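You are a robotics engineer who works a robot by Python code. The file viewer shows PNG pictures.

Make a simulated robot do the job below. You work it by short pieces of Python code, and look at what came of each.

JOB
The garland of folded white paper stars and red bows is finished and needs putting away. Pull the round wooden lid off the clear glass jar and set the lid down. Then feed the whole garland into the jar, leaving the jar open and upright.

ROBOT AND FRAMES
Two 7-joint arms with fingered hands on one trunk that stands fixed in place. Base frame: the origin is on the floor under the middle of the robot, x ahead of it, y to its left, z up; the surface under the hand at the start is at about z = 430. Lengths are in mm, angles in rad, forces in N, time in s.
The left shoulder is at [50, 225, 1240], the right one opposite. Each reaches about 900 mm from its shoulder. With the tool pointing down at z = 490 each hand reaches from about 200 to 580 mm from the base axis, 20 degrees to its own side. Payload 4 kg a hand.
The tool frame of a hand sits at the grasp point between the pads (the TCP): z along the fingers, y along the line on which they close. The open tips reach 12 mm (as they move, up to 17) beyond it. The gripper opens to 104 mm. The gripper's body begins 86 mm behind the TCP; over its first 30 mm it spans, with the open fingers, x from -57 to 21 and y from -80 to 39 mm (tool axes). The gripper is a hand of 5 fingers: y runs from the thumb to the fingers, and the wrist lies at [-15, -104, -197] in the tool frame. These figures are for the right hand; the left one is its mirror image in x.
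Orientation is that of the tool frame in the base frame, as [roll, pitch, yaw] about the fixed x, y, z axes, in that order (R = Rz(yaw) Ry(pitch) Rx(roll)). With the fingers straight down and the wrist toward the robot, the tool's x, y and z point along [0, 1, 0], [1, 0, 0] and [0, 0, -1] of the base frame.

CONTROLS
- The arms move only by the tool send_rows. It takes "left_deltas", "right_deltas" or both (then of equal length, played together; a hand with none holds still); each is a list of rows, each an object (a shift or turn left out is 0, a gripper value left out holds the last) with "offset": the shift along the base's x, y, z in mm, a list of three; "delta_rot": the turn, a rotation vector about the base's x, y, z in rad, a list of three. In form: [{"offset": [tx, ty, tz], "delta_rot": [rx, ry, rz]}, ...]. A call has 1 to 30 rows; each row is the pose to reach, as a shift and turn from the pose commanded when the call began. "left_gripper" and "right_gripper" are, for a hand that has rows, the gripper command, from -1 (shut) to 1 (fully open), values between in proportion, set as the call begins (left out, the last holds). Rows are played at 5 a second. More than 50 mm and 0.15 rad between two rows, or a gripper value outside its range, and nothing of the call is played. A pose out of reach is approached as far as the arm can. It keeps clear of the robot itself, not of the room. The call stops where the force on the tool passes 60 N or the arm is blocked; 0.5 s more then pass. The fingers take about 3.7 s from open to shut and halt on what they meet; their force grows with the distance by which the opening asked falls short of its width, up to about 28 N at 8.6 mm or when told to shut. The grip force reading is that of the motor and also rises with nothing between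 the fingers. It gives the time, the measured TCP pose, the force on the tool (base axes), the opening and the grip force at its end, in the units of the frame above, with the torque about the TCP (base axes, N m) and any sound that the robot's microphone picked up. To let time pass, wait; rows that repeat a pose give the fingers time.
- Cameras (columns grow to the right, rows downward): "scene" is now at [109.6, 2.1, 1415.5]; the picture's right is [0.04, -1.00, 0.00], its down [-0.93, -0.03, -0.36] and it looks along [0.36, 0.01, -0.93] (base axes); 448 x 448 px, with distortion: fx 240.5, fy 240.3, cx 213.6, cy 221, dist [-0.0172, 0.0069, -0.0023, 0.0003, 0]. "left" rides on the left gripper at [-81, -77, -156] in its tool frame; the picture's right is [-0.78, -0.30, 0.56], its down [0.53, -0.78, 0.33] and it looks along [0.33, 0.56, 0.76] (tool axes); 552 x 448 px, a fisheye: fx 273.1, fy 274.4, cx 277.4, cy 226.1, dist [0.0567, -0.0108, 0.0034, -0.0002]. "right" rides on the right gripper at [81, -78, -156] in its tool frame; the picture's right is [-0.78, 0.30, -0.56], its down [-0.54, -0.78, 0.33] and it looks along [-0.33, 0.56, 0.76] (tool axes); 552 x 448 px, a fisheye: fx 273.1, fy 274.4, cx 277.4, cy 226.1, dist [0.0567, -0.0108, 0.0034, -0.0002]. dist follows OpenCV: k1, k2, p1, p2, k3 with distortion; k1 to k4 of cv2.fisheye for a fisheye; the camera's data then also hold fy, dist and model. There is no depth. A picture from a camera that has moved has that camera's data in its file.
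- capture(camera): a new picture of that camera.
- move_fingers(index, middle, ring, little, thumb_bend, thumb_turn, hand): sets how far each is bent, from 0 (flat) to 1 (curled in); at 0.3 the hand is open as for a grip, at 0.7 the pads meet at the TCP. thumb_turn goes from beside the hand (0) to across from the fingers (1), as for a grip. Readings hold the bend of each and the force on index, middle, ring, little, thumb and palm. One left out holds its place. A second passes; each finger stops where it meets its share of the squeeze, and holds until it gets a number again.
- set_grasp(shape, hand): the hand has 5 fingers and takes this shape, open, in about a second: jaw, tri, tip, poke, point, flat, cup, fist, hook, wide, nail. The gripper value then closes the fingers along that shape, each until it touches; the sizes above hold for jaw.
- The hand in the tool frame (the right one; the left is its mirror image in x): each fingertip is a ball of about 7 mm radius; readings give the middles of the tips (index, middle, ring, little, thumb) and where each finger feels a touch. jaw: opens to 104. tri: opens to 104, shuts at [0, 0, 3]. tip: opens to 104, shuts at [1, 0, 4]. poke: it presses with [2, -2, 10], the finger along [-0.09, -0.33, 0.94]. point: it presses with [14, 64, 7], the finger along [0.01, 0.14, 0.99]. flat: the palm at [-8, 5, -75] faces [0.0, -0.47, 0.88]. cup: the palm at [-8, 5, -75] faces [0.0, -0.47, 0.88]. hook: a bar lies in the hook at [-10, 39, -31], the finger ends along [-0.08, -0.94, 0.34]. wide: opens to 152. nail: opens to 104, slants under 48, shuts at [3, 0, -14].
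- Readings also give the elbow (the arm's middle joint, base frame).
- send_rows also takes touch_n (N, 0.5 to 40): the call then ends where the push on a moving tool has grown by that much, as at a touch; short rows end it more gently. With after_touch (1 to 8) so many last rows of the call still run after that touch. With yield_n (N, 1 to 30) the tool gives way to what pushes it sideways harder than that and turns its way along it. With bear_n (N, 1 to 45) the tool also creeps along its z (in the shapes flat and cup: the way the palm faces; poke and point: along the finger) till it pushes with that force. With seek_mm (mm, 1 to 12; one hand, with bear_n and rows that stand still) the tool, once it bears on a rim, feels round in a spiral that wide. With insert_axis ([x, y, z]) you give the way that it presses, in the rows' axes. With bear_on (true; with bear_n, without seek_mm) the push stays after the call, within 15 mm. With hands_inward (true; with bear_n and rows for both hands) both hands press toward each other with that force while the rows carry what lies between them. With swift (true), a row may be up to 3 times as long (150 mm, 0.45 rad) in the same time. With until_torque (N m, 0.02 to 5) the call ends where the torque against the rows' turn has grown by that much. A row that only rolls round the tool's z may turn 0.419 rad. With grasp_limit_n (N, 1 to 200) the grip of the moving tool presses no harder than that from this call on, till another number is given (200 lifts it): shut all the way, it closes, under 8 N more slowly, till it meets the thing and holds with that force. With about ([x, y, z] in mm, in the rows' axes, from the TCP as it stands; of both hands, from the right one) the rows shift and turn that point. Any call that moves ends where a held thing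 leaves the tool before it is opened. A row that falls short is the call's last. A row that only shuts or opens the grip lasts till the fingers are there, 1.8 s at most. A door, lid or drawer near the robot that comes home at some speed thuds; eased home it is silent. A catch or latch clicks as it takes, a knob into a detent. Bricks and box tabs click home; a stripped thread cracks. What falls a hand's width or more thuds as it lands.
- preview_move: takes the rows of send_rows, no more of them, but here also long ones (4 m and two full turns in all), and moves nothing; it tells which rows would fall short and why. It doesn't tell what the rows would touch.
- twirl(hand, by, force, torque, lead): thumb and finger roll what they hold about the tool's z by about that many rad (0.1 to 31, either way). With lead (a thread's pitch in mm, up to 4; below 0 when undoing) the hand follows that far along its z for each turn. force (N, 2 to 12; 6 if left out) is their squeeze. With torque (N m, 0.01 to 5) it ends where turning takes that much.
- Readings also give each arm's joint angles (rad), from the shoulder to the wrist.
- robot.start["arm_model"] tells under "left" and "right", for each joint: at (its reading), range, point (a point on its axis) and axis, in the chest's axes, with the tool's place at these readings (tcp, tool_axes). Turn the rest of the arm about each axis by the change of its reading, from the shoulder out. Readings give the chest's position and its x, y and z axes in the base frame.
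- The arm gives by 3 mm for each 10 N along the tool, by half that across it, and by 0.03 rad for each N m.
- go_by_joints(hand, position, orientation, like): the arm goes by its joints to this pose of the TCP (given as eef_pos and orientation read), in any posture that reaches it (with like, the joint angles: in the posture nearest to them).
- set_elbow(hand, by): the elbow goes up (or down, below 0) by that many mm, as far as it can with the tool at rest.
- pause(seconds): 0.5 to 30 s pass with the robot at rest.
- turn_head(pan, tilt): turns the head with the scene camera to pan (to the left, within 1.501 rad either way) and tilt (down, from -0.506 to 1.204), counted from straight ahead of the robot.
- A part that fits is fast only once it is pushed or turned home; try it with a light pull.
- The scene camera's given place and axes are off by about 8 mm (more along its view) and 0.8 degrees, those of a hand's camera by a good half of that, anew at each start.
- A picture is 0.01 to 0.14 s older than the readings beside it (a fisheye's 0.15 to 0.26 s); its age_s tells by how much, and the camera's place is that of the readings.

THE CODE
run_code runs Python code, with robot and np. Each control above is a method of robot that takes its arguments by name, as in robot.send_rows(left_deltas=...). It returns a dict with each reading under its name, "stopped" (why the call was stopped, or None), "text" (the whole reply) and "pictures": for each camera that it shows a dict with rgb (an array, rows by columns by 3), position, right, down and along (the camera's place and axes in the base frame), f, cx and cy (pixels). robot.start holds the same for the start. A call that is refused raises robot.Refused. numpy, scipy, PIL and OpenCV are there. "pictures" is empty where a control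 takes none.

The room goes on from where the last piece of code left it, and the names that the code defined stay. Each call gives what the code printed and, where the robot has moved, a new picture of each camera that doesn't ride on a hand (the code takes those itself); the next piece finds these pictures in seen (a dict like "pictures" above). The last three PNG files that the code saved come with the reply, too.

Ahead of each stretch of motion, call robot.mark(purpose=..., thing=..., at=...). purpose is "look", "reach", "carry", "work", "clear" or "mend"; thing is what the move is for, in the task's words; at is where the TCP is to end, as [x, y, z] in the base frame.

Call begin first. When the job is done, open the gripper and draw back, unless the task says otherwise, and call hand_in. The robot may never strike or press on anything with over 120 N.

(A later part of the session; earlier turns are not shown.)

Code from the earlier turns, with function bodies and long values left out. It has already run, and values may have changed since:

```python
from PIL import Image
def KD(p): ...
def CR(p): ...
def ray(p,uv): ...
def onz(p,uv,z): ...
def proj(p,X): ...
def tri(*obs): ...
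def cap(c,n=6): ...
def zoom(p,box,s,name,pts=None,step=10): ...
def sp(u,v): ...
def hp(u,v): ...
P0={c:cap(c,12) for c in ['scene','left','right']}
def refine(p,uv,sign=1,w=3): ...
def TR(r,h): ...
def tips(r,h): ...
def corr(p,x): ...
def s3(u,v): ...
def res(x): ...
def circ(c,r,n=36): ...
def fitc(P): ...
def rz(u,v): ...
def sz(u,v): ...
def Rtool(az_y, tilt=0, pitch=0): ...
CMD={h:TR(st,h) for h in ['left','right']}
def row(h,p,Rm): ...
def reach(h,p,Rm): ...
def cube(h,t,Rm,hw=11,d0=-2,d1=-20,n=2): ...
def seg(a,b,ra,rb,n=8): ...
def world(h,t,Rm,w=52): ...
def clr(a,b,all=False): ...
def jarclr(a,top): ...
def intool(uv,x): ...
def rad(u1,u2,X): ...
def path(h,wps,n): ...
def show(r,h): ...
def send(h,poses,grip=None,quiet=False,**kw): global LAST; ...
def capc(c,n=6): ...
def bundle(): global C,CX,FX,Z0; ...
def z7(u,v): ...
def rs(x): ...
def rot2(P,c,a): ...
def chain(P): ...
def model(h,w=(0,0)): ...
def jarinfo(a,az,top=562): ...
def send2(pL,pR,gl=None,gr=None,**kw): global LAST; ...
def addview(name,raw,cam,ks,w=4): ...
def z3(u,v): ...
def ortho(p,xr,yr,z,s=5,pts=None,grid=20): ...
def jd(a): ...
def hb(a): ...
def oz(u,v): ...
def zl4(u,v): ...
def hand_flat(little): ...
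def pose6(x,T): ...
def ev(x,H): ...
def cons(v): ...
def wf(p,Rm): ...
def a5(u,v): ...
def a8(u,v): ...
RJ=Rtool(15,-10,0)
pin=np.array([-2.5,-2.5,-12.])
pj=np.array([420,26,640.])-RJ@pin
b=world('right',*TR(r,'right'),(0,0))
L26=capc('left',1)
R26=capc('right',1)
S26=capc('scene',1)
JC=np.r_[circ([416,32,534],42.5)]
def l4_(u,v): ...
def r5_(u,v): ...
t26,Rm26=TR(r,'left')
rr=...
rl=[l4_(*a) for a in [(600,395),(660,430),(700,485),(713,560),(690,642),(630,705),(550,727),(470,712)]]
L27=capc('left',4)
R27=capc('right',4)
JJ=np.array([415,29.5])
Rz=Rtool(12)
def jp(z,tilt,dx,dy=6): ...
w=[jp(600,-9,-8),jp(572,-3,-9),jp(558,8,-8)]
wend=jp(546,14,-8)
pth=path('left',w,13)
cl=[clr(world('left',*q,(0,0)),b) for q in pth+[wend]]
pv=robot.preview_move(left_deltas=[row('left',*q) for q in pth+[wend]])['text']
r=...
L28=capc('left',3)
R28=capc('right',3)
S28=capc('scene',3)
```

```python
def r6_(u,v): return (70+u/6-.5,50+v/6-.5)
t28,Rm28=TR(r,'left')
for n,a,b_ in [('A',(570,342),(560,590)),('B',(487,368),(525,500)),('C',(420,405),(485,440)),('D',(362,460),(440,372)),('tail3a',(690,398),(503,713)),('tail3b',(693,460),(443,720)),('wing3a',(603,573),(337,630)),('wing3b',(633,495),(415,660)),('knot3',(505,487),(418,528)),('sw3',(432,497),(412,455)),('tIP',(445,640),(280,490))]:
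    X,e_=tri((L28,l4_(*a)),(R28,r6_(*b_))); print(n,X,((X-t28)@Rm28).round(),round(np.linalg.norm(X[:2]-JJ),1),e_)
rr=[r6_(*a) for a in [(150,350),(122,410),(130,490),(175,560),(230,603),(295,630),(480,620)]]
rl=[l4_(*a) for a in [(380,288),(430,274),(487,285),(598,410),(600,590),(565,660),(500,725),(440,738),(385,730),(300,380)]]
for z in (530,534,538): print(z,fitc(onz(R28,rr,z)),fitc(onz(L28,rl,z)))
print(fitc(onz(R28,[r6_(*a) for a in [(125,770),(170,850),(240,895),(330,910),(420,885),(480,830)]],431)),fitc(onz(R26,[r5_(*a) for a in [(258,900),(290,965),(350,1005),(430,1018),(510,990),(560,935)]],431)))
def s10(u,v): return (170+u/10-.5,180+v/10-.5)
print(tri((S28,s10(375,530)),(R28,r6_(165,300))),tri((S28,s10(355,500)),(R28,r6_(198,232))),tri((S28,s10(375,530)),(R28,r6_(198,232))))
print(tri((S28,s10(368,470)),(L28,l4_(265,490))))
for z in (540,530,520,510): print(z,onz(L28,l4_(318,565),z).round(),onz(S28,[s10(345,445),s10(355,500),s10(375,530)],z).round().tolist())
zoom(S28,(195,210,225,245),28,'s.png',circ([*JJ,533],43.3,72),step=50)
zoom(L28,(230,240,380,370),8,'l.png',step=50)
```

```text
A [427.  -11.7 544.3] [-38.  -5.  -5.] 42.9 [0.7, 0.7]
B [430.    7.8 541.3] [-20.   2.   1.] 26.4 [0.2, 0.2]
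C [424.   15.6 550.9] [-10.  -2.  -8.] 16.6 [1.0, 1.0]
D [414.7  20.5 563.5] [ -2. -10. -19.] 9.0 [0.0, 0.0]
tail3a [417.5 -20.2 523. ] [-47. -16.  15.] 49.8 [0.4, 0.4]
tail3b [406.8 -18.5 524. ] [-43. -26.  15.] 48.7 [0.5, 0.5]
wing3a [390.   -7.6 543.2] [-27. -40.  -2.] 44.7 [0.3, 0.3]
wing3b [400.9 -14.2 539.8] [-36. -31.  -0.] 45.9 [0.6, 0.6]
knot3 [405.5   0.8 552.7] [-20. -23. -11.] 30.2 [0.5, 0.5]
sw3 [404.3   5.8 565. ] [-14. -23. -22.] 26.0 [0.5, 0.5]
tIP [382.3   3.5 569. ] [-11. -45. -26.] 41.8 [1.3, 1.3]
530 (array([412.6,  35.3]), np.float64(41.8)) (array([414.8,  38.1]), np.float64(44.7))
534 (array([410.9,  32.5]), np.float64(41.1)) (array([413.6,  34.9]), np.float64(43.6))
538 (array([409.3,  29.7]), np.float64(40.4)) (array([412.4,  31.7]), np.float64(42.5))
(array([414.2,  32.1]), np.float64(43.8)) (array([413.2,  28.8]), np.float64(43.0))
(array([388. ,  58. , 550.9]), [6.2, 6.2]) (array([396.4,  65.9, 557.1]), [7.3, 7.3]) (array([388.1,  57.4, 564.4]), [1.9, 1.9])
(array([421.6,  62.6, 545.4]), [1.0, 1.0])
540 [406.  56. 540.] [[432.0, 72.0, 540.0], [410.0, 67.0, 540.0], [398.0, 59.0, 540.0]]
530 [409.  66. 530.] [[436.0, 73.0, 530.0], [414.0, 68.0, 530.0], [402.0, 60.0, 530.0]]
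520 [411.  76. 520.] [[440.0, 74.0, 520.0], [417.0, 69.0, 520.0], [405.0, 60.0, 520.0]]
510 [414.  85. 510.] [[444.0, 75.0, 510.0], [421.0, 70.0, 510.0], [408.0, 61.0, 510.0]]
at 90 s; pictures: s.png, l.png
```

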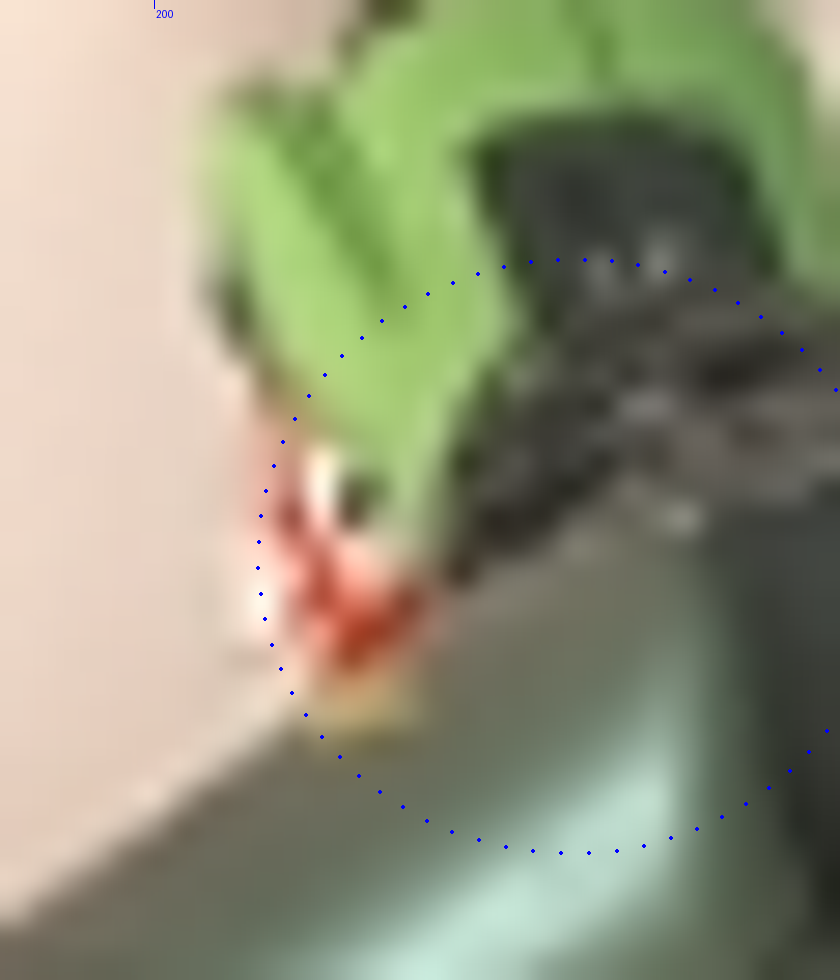

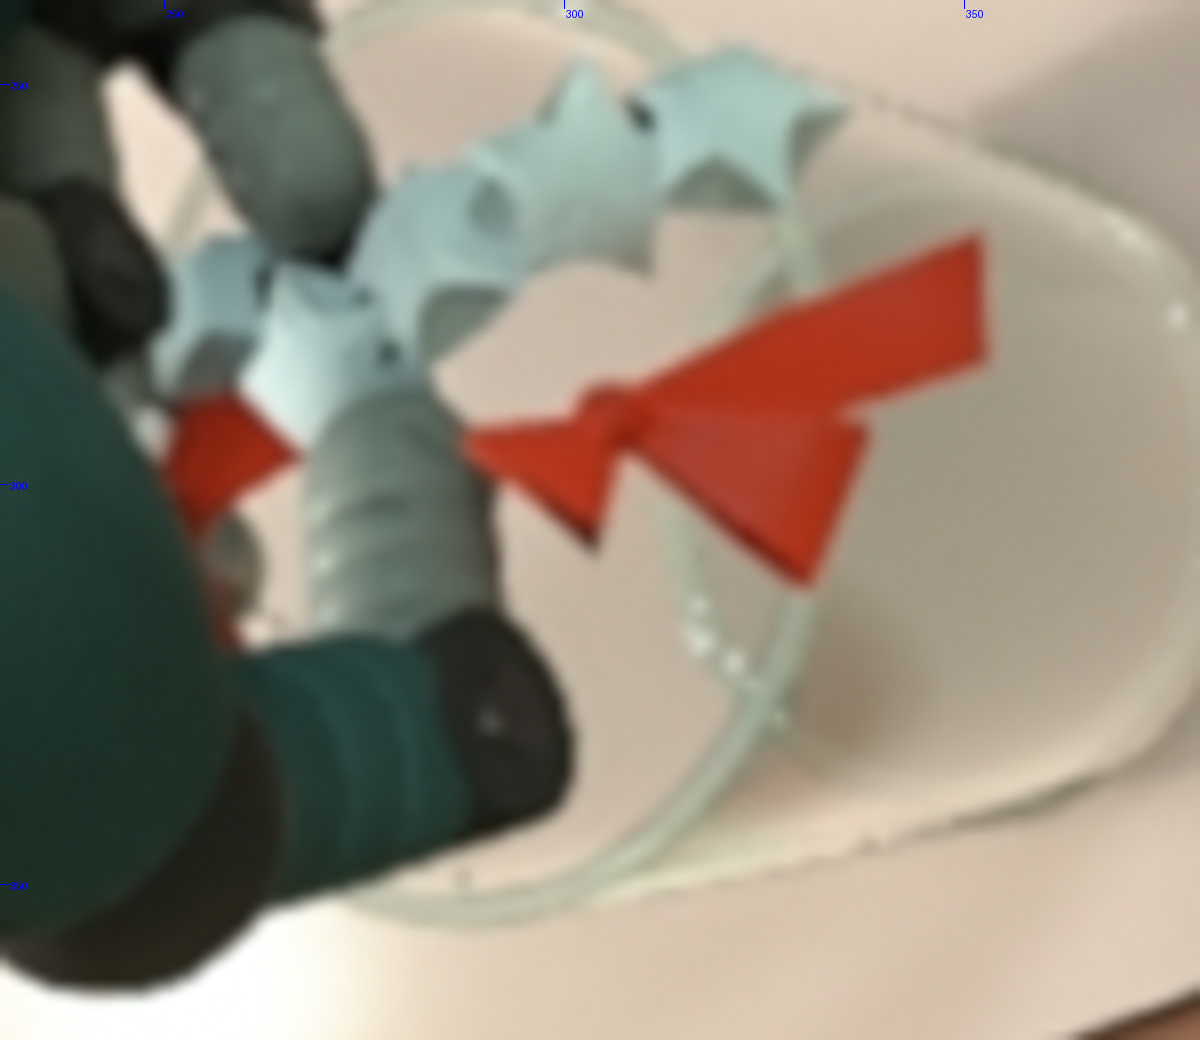

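```python
JJ=np.array([414.5,32.])
def tp(z,tilt,dx,dy=8,az=12): Rz=Rtool(az); return np.r_[JJ,z]+Rz[:,0]*dx+Rz[:,1]*dy,Rtool(az,tilt)
print((CMD['left'][0]-np.r_[JJ,0])@Rz)
pth=path('left',[tp(562,0,-11),tp(576,-20,-6),tp(585,-44,2)],12)
robot.mark(purpose='mend',thing='garland',at=tp(548,-44,2)[0].tolist())
r=send('left',pth)
L29=capc('left',3); R29=capc('right',3); S29=capc('scene',3)
zoom(L29,(150,170,390,420),4,'l.png',step=50); zoom(R29,(70,30,210,210),6,'r.png',step=50); zoom(S29,(190,200,240,255),18,'s.png',step=50)
```

```text
[  -6.404    8.469 -546.465]
stopped None t 93.3
  eef_pos [421.0, 35.2, 585.8]
  orientation [-3.139, 0.767, 1.779]
  wrist_force [-0.3, -0.1, -0.6]
  torque [-0.02, -0.02, -0.01]
  opening 13.9
  gripper_force 4.5
  bend [0.74, 0.98, 1.0, 1.0, 0.5, 1.0]
  finger forces [7.4, 0.0, 0.0, 0.0, 5.4, 0.0]
  fingertips [[-3.5, 10.9, -13.6], [9.7, -2.9, -54.5], [24.9, -5.4, -62.5], [37.2, -6.8, -67.8], [-1.8, -17.3, -14.6]]
  > left_touch: [[-3.3, 5.9, -7.9], -, -, -, [-0.1, -13.2, -9.9]]
  > left joints allow a turn about the tool's z of: [1.571, -2.094]
at 94 s; pictures: scene, l.png, r.png, s.png
```

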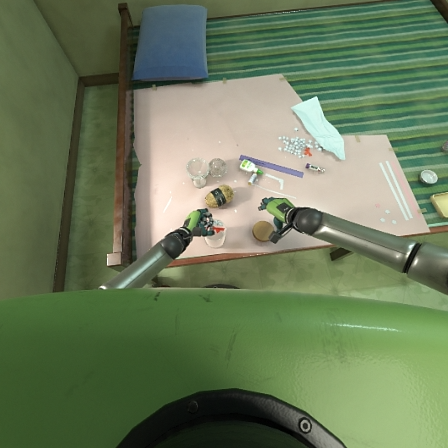

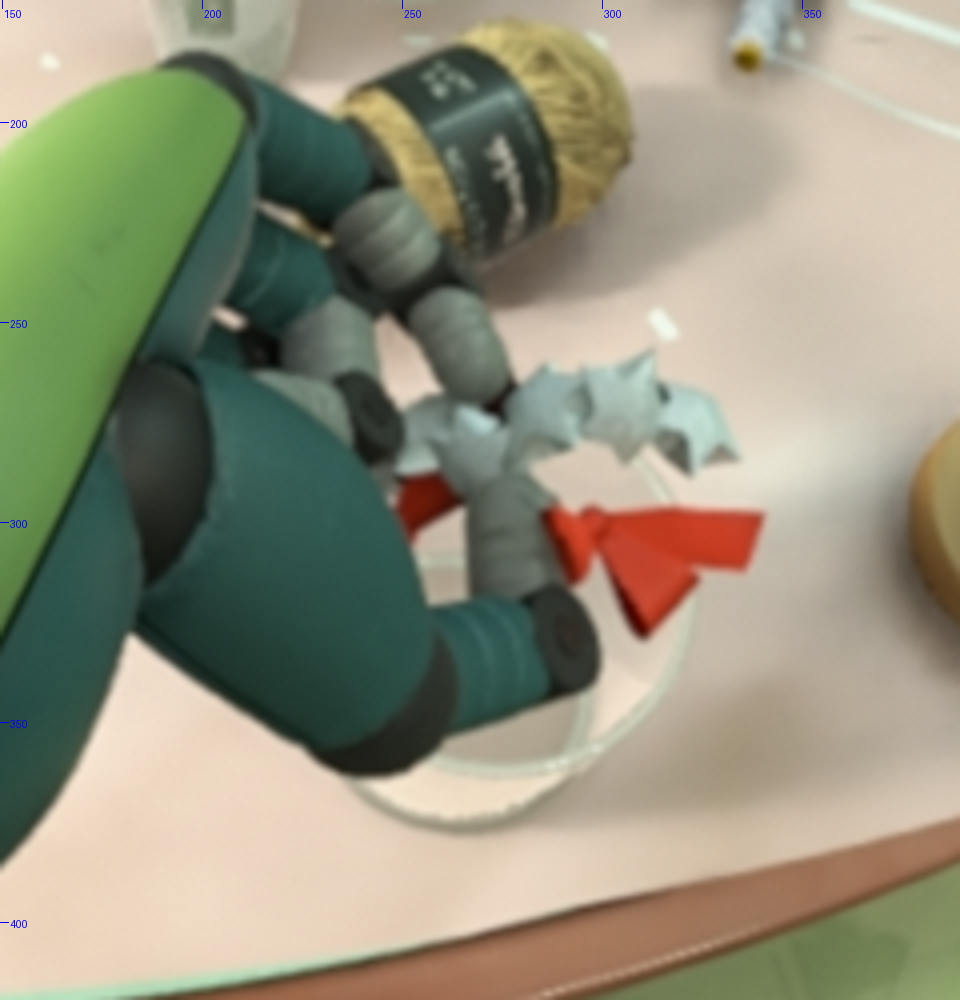

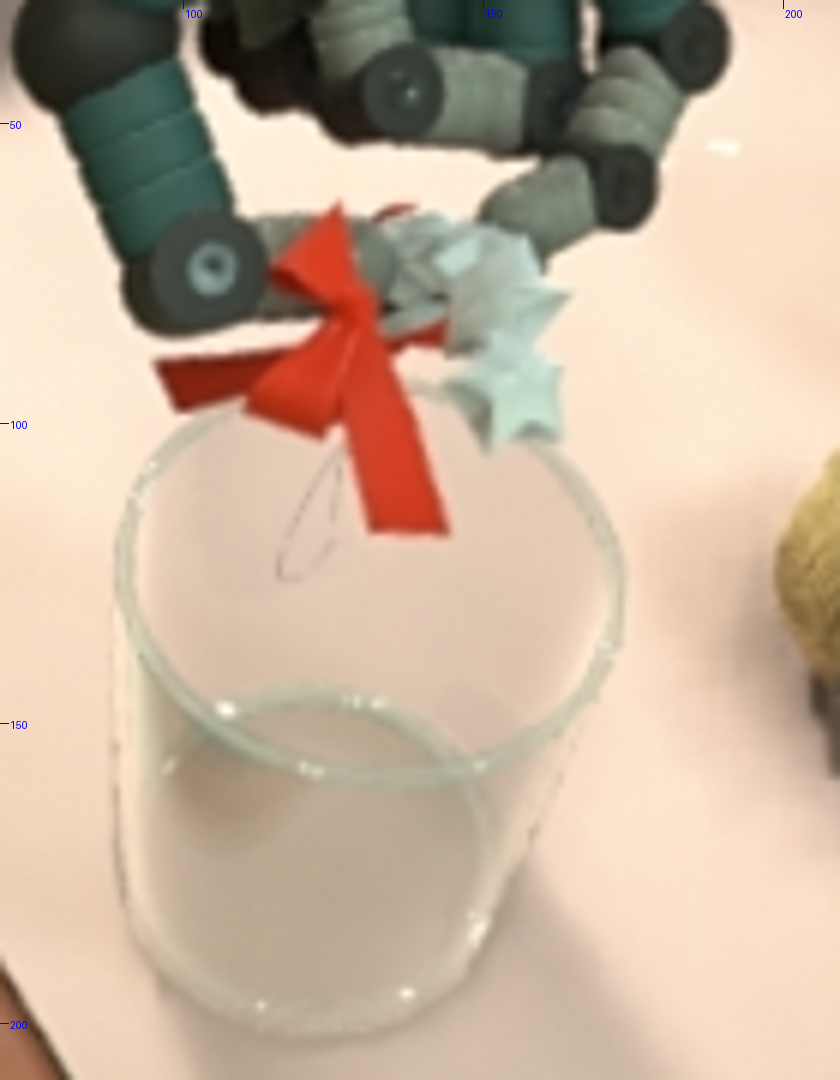

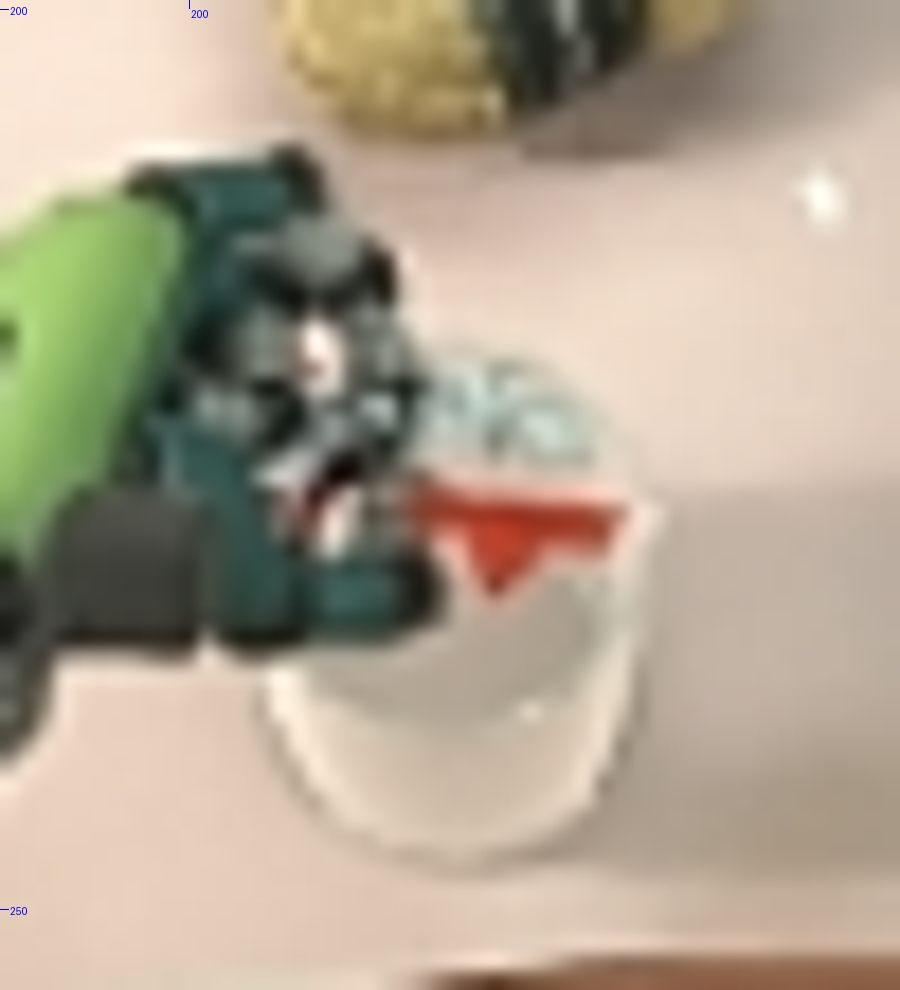

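```python
def l4b(u,v): return (150+u/4-.5,170+v/4-.5)
def r6b(u,v): return (70+u/6-.5,30+v/6-.5)
def s18(u,v): return (190+u/18-.5,200+v/18-.5)
rr=[r6b(*a) for a in [(200,418),(150,470),(123,560),(150,650),(226,730),(310,770),(400,778),(480,767),(560,715),(608,648),(617,560),(560,460),(420,387)]]
rl=[l4b(*a) for a in [(645,458),(670,500),(692,610),(665,685),(595,750),(520,770),(440,760)]]
for z in (530,534): print(z,fitc(onz(R29,rr,z)),fitc(onz(L29,rl,z)))
JJ=fitc(onz(R29,rr,533))[0]; print(JJ)
t29,Rm29=TR(r,'left')
def rel(X): v=np.array(X)-np.r_[JJ,0]; return np.array([v@Rz[:,0],v@Rz[:,1],X[2],np.linalg.norm(v[:2])]).round()
for n,a,b_ in [('A',(700,425),(512,400)),('B',(622,400),(500,290)),('tail3a',(765,515),(449,534)),('tail3b',(747,570),(372,532)),('wing3a',(645,637),(245,408)),('wing3b',(697,578),(322,436)),('knot3',(593,520),(352,305)),('sw3',(550,505),(338,205))]:
    X,e_=tri((L29,l4b(*a)),(R29,r6b(*b_))); print(n,rel(X),((X-t29)@Rm29).round(),e_)
for nm,u in [('left end',(165,385)),('right red',(440,332)),('loop top',(340,450)),('loop bot',(288,578)),('star',(405,320))]:
    print(nm,[(rel(onz(R29,r6b(*u),z)).tolist(),((onz(R29,r6b(*u),z)-t29)@Rm29).round().tolist()) for z in (570,560,550,540)])
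print(rel(t29))
zoom(R29,(85,50,185,135),11,'r.png',step=50)
```

```text
530 (array([414.7,  33.5]), np.float64(44.1)) (array([415.6,  32.7]), np.float64(44.9))
534 (array([413. ,  30.7]), np.float64(43.3)) (array([414.2,  33.4]), np.float64(44.1))
[413.4  31.4]
A [-24.  -5. 600.  25.] [-29. -14.   8.] [0.6, 0.6]
B [-10.  -0. 606.  10.] [-23.  -8.  -6.] [0.5, 0.5]
tail3a [-34. -20. 590.  40.] [-29. -28.  22.] [0.1, 0.1]
tail3b [-28. -28. 587.  40.] [-23. -36.  20.] [0.1, 0.1]
wing3a [ -4. -35. 592.  35.] [ -9. -43.   0.] [0.2, 0.2]
wing3b [-15. -29. 595.  33.] [-19. -37.   6.] [0.6, 0.6]
knot3 [ -0. -17. 600.  17.] [-12. -25.  -9.] [0.6, 0.6]
sw3 [  9. -16. 611.  19.] [-12. -25. -23.] [0.5, 0.5]
left end [([22.0, -32.0, 570.0, 39.0], [25.0, -40.0, -2.0]), ([30.0, -27.0, 560.0, 41.0], [38.0, -35.0, -1.0]), ([38.0, -22.0, 550.0, 44.0], [51.0, -30.0, 1.0]), ([47.0, -17.0, 540.0, 50.0], [64.0, -25.0, 2.0])]
right red [([14.0, 13.0, 570.0, 19.0], [19.0, 5.0, 3.0]), ([22.0, 20.0, 560.0, 30.0], [32.0, 12.0, 5.0]), ([29.0, 28.0, 550.0, 40.0], [44.0, 19.0, 7.0]), ([37.0, 35.0, 540.0, 51.0], [57.0, 27.0, 9.0])]
loop top [([-1.0, -15.0, 570.0, 15.0], [9.0, -23.0, 14.0]), ([6.0, -9.0, 560.0, 10.0], [20.0, -17.0, 16.0]), ([13.0, -3.0, 550.0, 13.0], [32.0, -11.0, 18.0]), ([20.0, 3.0, 540.0, 20.0], [44.0, -5.0, 21.0])]
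loop bot [([-18.0, -34.0, 570.0, 38.0], [-4.0, -42.0, 26.0]), ([-12.0, -29.0, 560.0, 31.0], [8.0, -37.0, 29.0]), ([-6.0, -24.0, 550.0, 25.0], [19.0, -32.0, 32.0]), ([-0.0, -19.0, 540.0, 19.0], [30.0, -27.0, 35.0])]
star [([18.0, 9.0, 570.0, 21.0], [23.0, 1.0, 0.0]), ([26.0, 16.0, 560.0, 31.0], [35.0, 8.0, 2.0]), ([34.0, 23.0, 550.0, 42.0], [48.0, 15.0, 3.0]), ([42.0, 30.0, 540.0, 52.0], [61.0, 22.0, 5.0])]
[  2.   8. 586.   8.]
at 94 s; pictures: r.png
```

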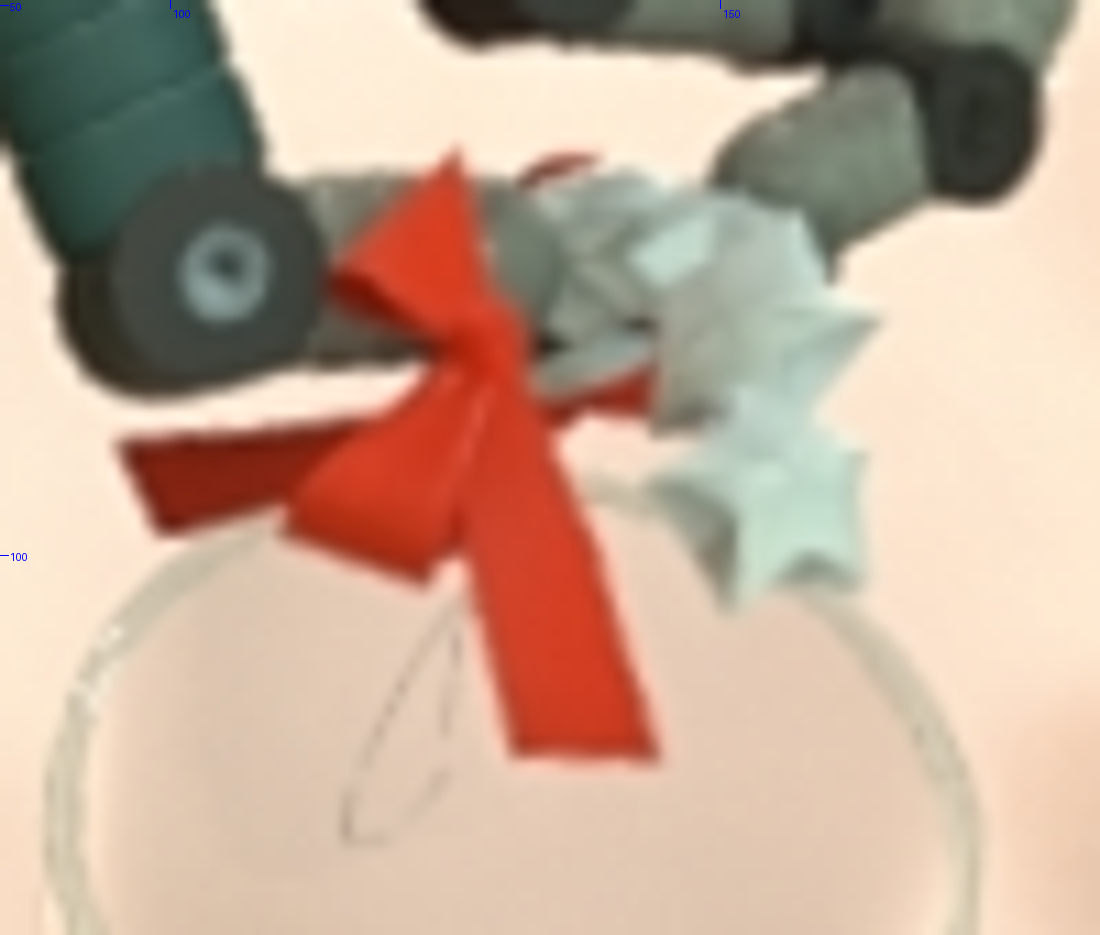

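```python
JJ=np.array([413.8,32.])
wend=tp(539,-48,-9,15)
robot.mark(purpose='carry',thing='garland',at=wend[0].tolist())
pth=path('left',[tp(574,-47,-7,14),tp(558,-48,-10,15),wend],10)
print([reach('left',*q) for q in pth])
r=send('left',pth,touch_n=1.8)
L30=capc('left',3); R30=capc('right',3); S30=capc('scene',3)
zoom(L30,(150,170,390,420),4,'l.png',step=50); zoom(R30,(70,30,210,210),6,'r.png',step=50); zoom(S30,(190,200,240,255),18,'s.png',step=50)
```

```text
[582.6, 588.0, 594.9, 602.0, 609.3, 616.6, 622.3, 627.3, 631.1, 633.6]
stopped stopped in row 10 (left hand): the force on the tool changed by as much as was asked; the commanded pose now lies on the row's line, as far along as the tool got t 97.0
  eef_pos [429.8, 26.0, 540.4]
  orientation [-3.14, 0.835, 1.785]
  wrist_force [-1.2, 0.1, 0.8]
  torque [-0.01, -0.03, 0.02]
  opening 13.9
  gripper_force 4.7
  bend [0.74, 0.99, 1.0, 1.0, 0.5, 1.0]
  finger forces [8.2, 0.0, 0.5, 0.0, 7.1, 0.0]
  fingertips [[-3.5, 10.9, -13.6], [9.3, -3.4, -55.4], [24.9, -4.7, -64.4], [37.2, -5.6, -69.7], [-1.8, -17.3, -14.6]]
  > left_touch: [[-3.7, 5.5, -8.4], -, [34.3, 18.3, -31.0], -, [-1.3, -13.2, -10.3]]
  > left joints allow a turn about the tool's z of: [0.524, -2.443]
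  > stopped in row 10 (left hand): the force on the tool changed by as much as was asked; the commanded pose now lies on the row's line, as far along as the tool got
at 97 s; pictures: scene, l.png, r.png, s.png
```

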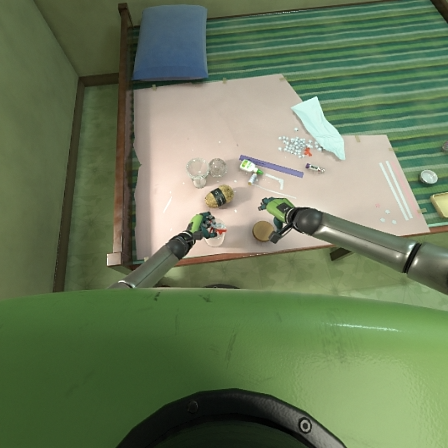

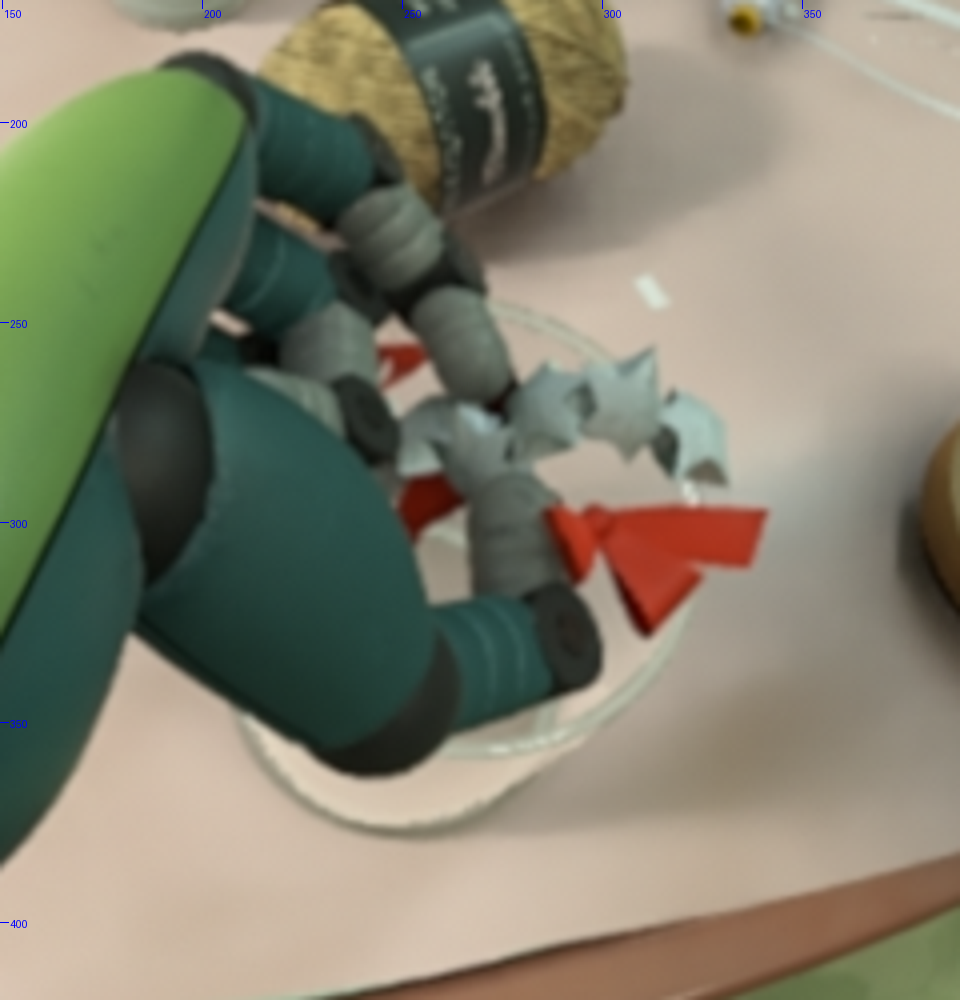

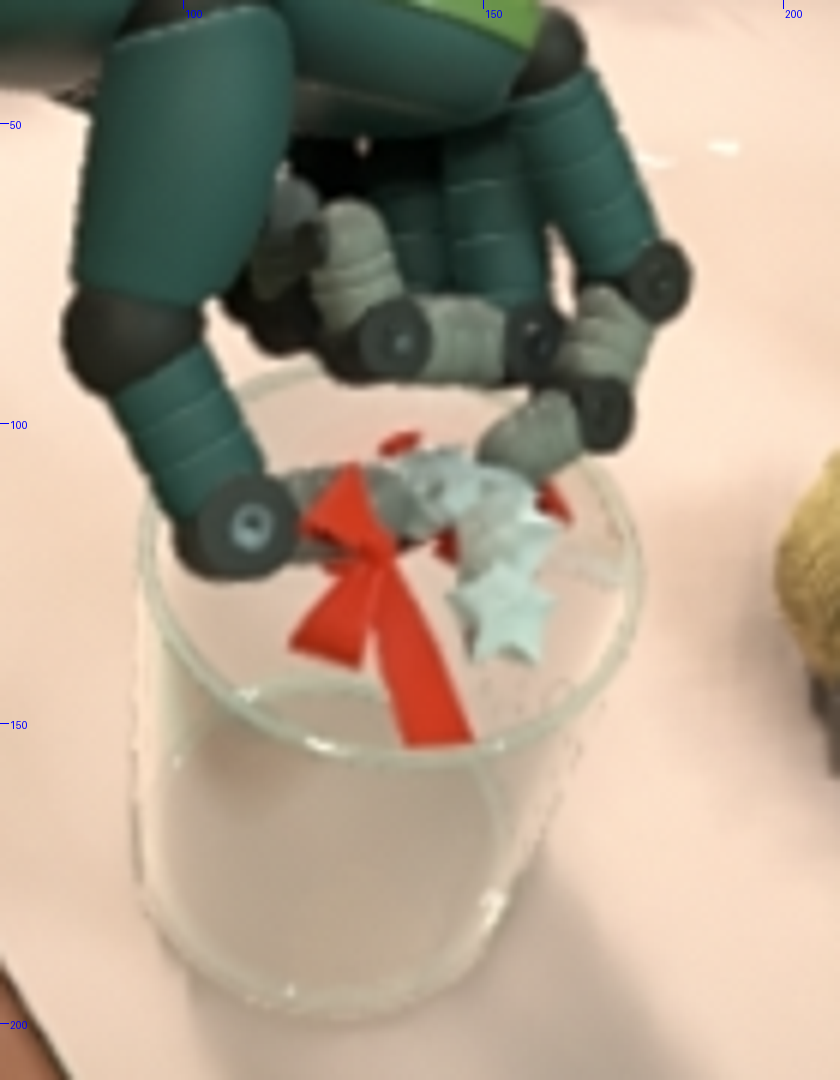

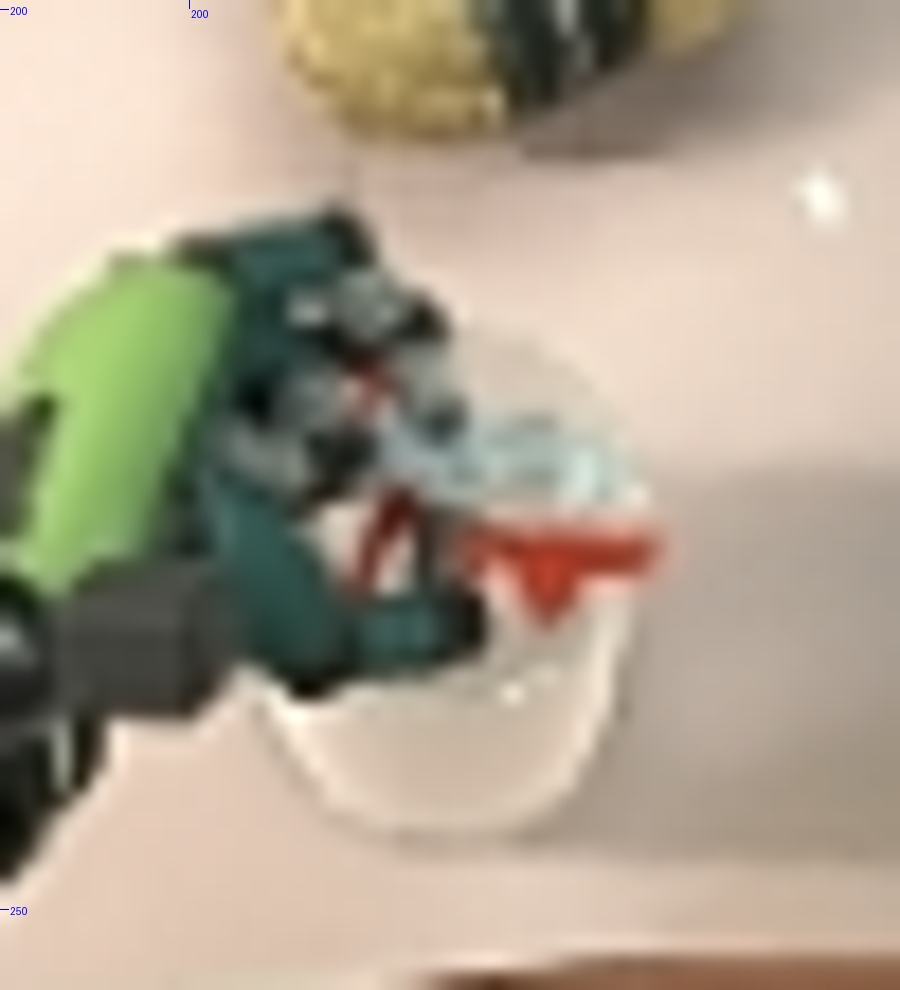

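```python
rr=[r6b(*a) for a in [(290,378),(235,402),(147,540),(172,625),(248,712),(320,745),(410,759),(500,747),(580,695),(628,625),(636,550),(600,470)]]
JJ=fitc(onz(R30,rr,533))[0]; print(fitc(onz(R30,rr,533)),fitc(onz(R30,[r6b(*a) for a in [(140,880),(185,960),(255,1003),(340,1018),(430,995),(492,940)]],431)))
t30,Rm30=TR(r,'left'); print(rel(t30))
for n,a,b_ in [('A',(695,435),(505,615)),('tail3a',(768,511),(473,742)),('tail3b',(751,566),(406,746)),('wing3a',(648,636),(290,645))]:
    X,e_=tri((L30,l4b(*a)),(R30,r6b(*b_))); print(n,rel(X),e_)
X,e_=tri((L30,l4b(425,352)),(R30,r6b(570,520))); print('wing1',rel(X),e_)
X,e_=tri((S30,s18(362,585)),(R30,r6b(330,568))); print('red?',rel(X),e_)
print([rel(onz(S30,s18(362,585),z)).tolist() for z in (540,520,500)],rel(t30+Rm30@[42,-18,-22]),rel(t30+Rm30@[32,-27,-22]))
```

```text
(array([418.4,  33.4]), np.float64(43.3)) (array([418. ,  33.6]), np.float64(43.8))
[-10.  10. 540.  14.]
A [-33.  -6. 557.  34.] [0.6, 0.6]
tail3a [-46. -19. 548.  50.] [0.5, 0.5]
tail3b [-40. -27. 545.  48.] [0.7, 0.7]
wing3a [-17. -34. 548.  38.] [0.5, 0.5]
wing1 [ -3.  39. 523.  39.] [0.0, 0.0]
red? [ 18.  -1. 506.  18.] [1.5, 1.5]
[[19.0, -14.0, 540.0, 24.0], [19.0, -7.0, 520.0, 20.0], [18.0, -0.0, 500.0, 18.0]] [ 35.  -9. 524.  36.] [ 28. -18. 531.  33.]
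at 97 s; pictures: none, as the robot has not moved
```

```python
w=tp(542.5,-48,-3.5,10)
robot.mark(purpose='carry',thing='garland',at=w[0].tolist())
r=send('left',[tp(542.5,-48,-8,10),tp(542.5,-48,-5.5,10),w],touch_n=2)
robot.mark(purpose='clear',thing='garland',at=(CMD['left'][0]+[0,0,3]).tolist())
p0,R0=CMD['left']
r=send('left',[(p0+[0,0,z],R0) for z in (0,0,.5,1,2,3,3)],grip=-.04,grasp_limit_n=200)
L31=capc('left',1); R31=capc('right',1); 
import time; time.sleep(1)
L31=capc('left',2); R31=capc('right',2); S31=capc('scene',2)
zoom(L31,(150,170,390,420),4,'l.png',step=50); zoom(R31,(70,30,210,210),6,'r.png',step=50); zoom(S31,(190,200,240,255),18,'s.png',step=50)
```

```text
stopped None t 97.9
  eef_pos [427.6, 31.9, 541.1]
  orientation [3.141, 0.834, 1.776]
  wrist_force [-0.8, -0.2, 0.1]
  torque [0.01, 0.0, 0.01]
  opening 13.9
  gripper_force 4.7
  bend [0.74, 0.99, 1.0, 1.0, 0.5, 1.0]
  finger forces [8.3, 0.0, 0.0, 0.0, 7.1, 0.0]
  fingertips [[-3.5, 10.9, -13.6], [9.3, -3.4, -55.4], [24.9, -4.7, -64.4], [37.2, -5.6, -69.7], [-1.8, -17.3, -14.6]]
  > left_touch: [[-3.6, 6.7, -8.0], -, -, -, [-0.7, -12.6, -9.8]]
  > left joints allow a turn about the tool's z of: [0.698, -2.443]
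stopped None t 100.5
  eef_pos [429.6, 32.8, 544.6]
  orientation [3.141, 0.834, 1.776]
  wrist_force [0.2, -0.6, 1.1]
  torque [-0.02, 0.01, 0.0]
  opening 49.8
  gripper_force 0.1
  bend [0.59, 0.93, 0.95, 0.96, 0.38, 1.0]
  finger forces [0.0, 0.1, 0.1, 0.1, 0.1, 0.0]
  fingertips [[-1.1, 32.2, -12.6], [9.5, -3.4, -47.1], [24.6, -7.0, -55.0], [34.9, -7.4, -62.3], [-0.3, -32.7, -12.5]]
  > left joints allow a turn about the tool's z of: [0.698, -2.618]
at 101 s; pictures: scene, l.png, r.png, s.png
```

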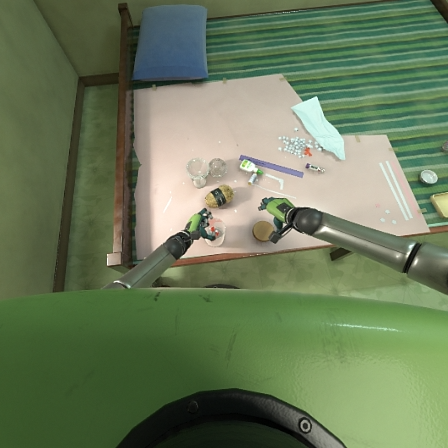

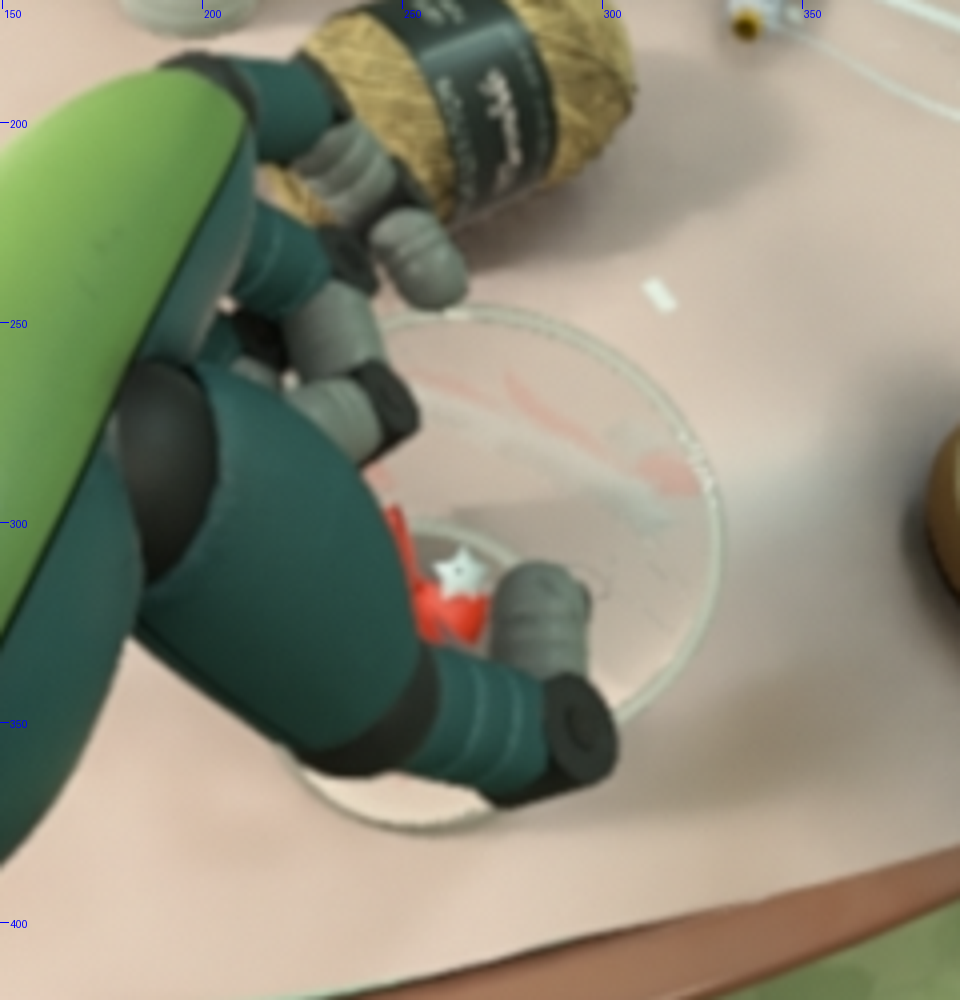

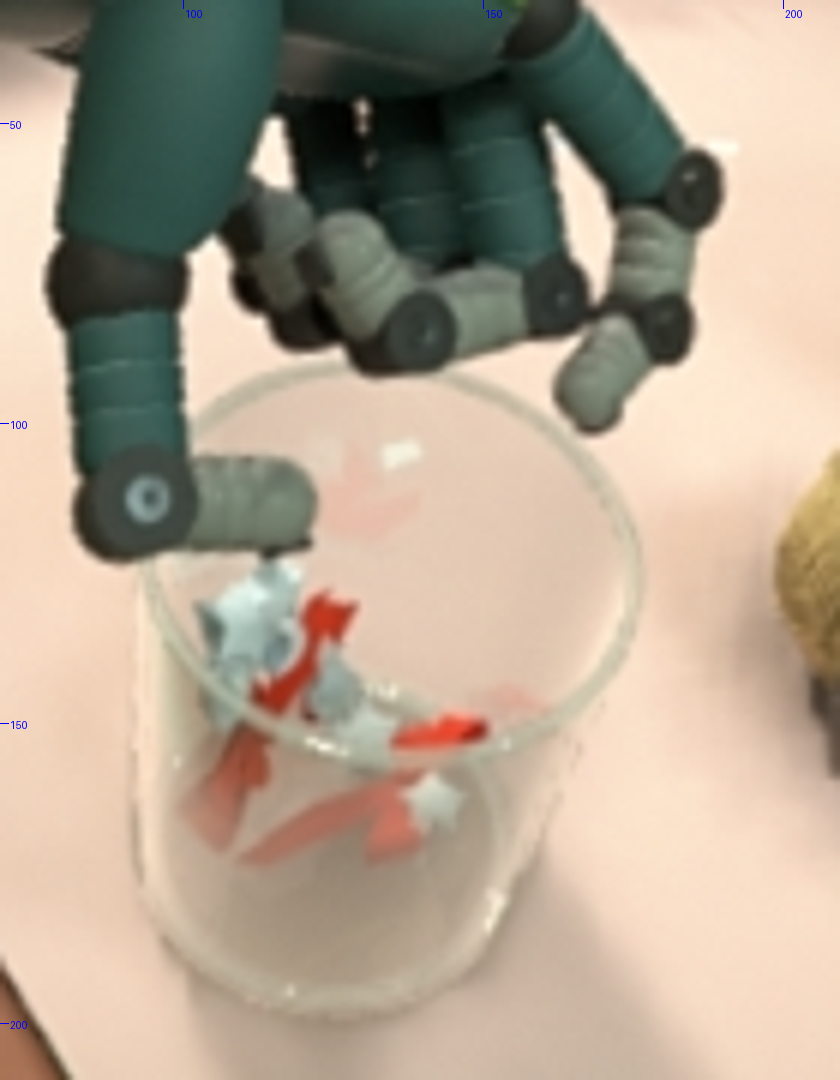

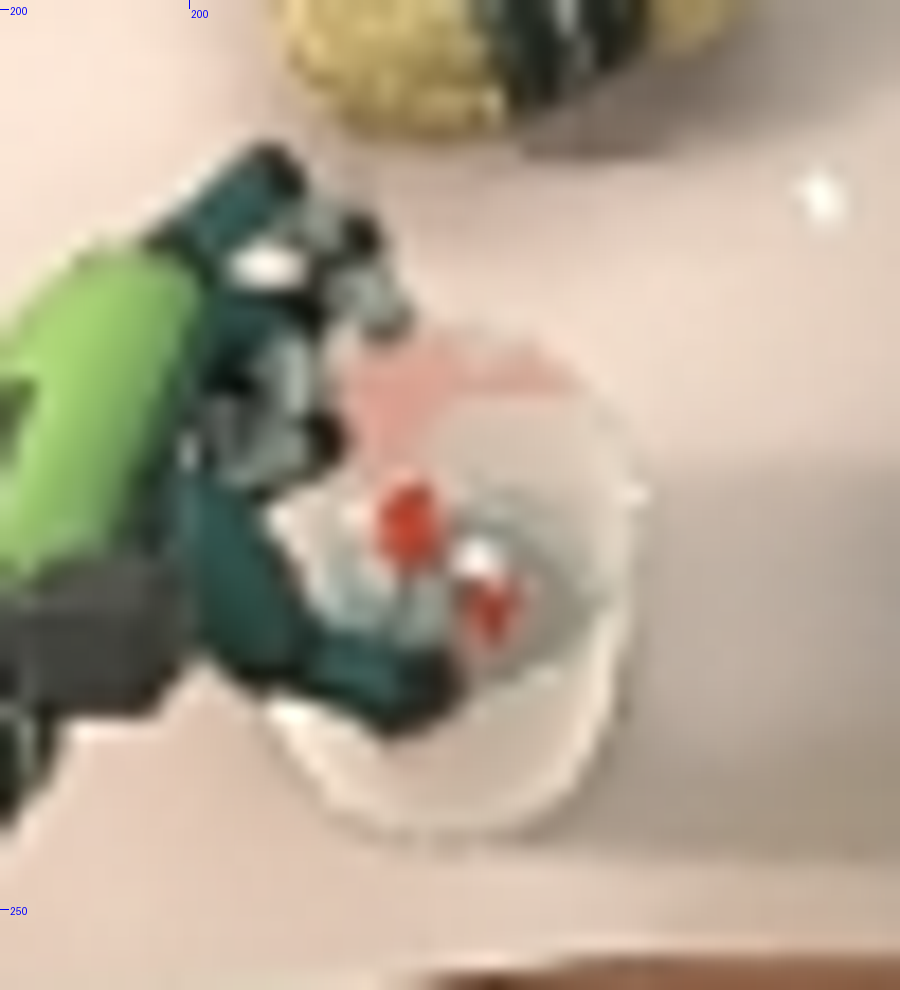

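```python
p0,R0=CMD['left']; pend=np.array([430,180,680.])
robot.mark(purpose='clear',thing='garland',at=pend.tolist())
r=send('left',path('left',[(p0+[0,4,25],R0),(p0+[0,40,85],Rtool(9,-40)),(pend,Rtool(0,-18))],11),grip=1)
time.sleep(1)
L32=capc('left',4); R32=capc('right',4); S32=capc('scene',8)
zoom(R32,(70,70,200,210),7,'r.png',step=50); zoom(L32,(330,190,500,380),5,'l.png',step=50)
Image.fromarray(np.vstack([np.array(Image.fromarray(q['rgb']).crop((120,130,340,265)).resize((1100,675),Image.BICUBIC)) for q in (P0['scene'],S32)])).save('s.png')
```

```text
stopped None t 103.2
  eef_pos [429.3, 180.8, 679.7]
  orientation [-3.138, 0.311, 1.571]
  wrist_force [0.1, 0.1, -0.2]
  torque [-0.01, -0.04, -0.04]
  opening 97.7
  gripper_force 0.1
  bend [0.31, 0.93, 0.95, 0.96, 0.3, 0.97]
  finger forces [0.0, 0.0, 0.0, 0.0, 0.0, 0.1]
  fingertips [[-0.3, 57.9, 2.2], [9.5, -3.4, -47.1], [24.6, -7.0, -55.0], [34.9, -7.4, -62.3], [0.2, -58.8, 2.4]]
  > left joints allow a turn about the tool's z of: [5.585, -2.618]
at 105 s; pictures: scene, r.png, l.png, s.png
```

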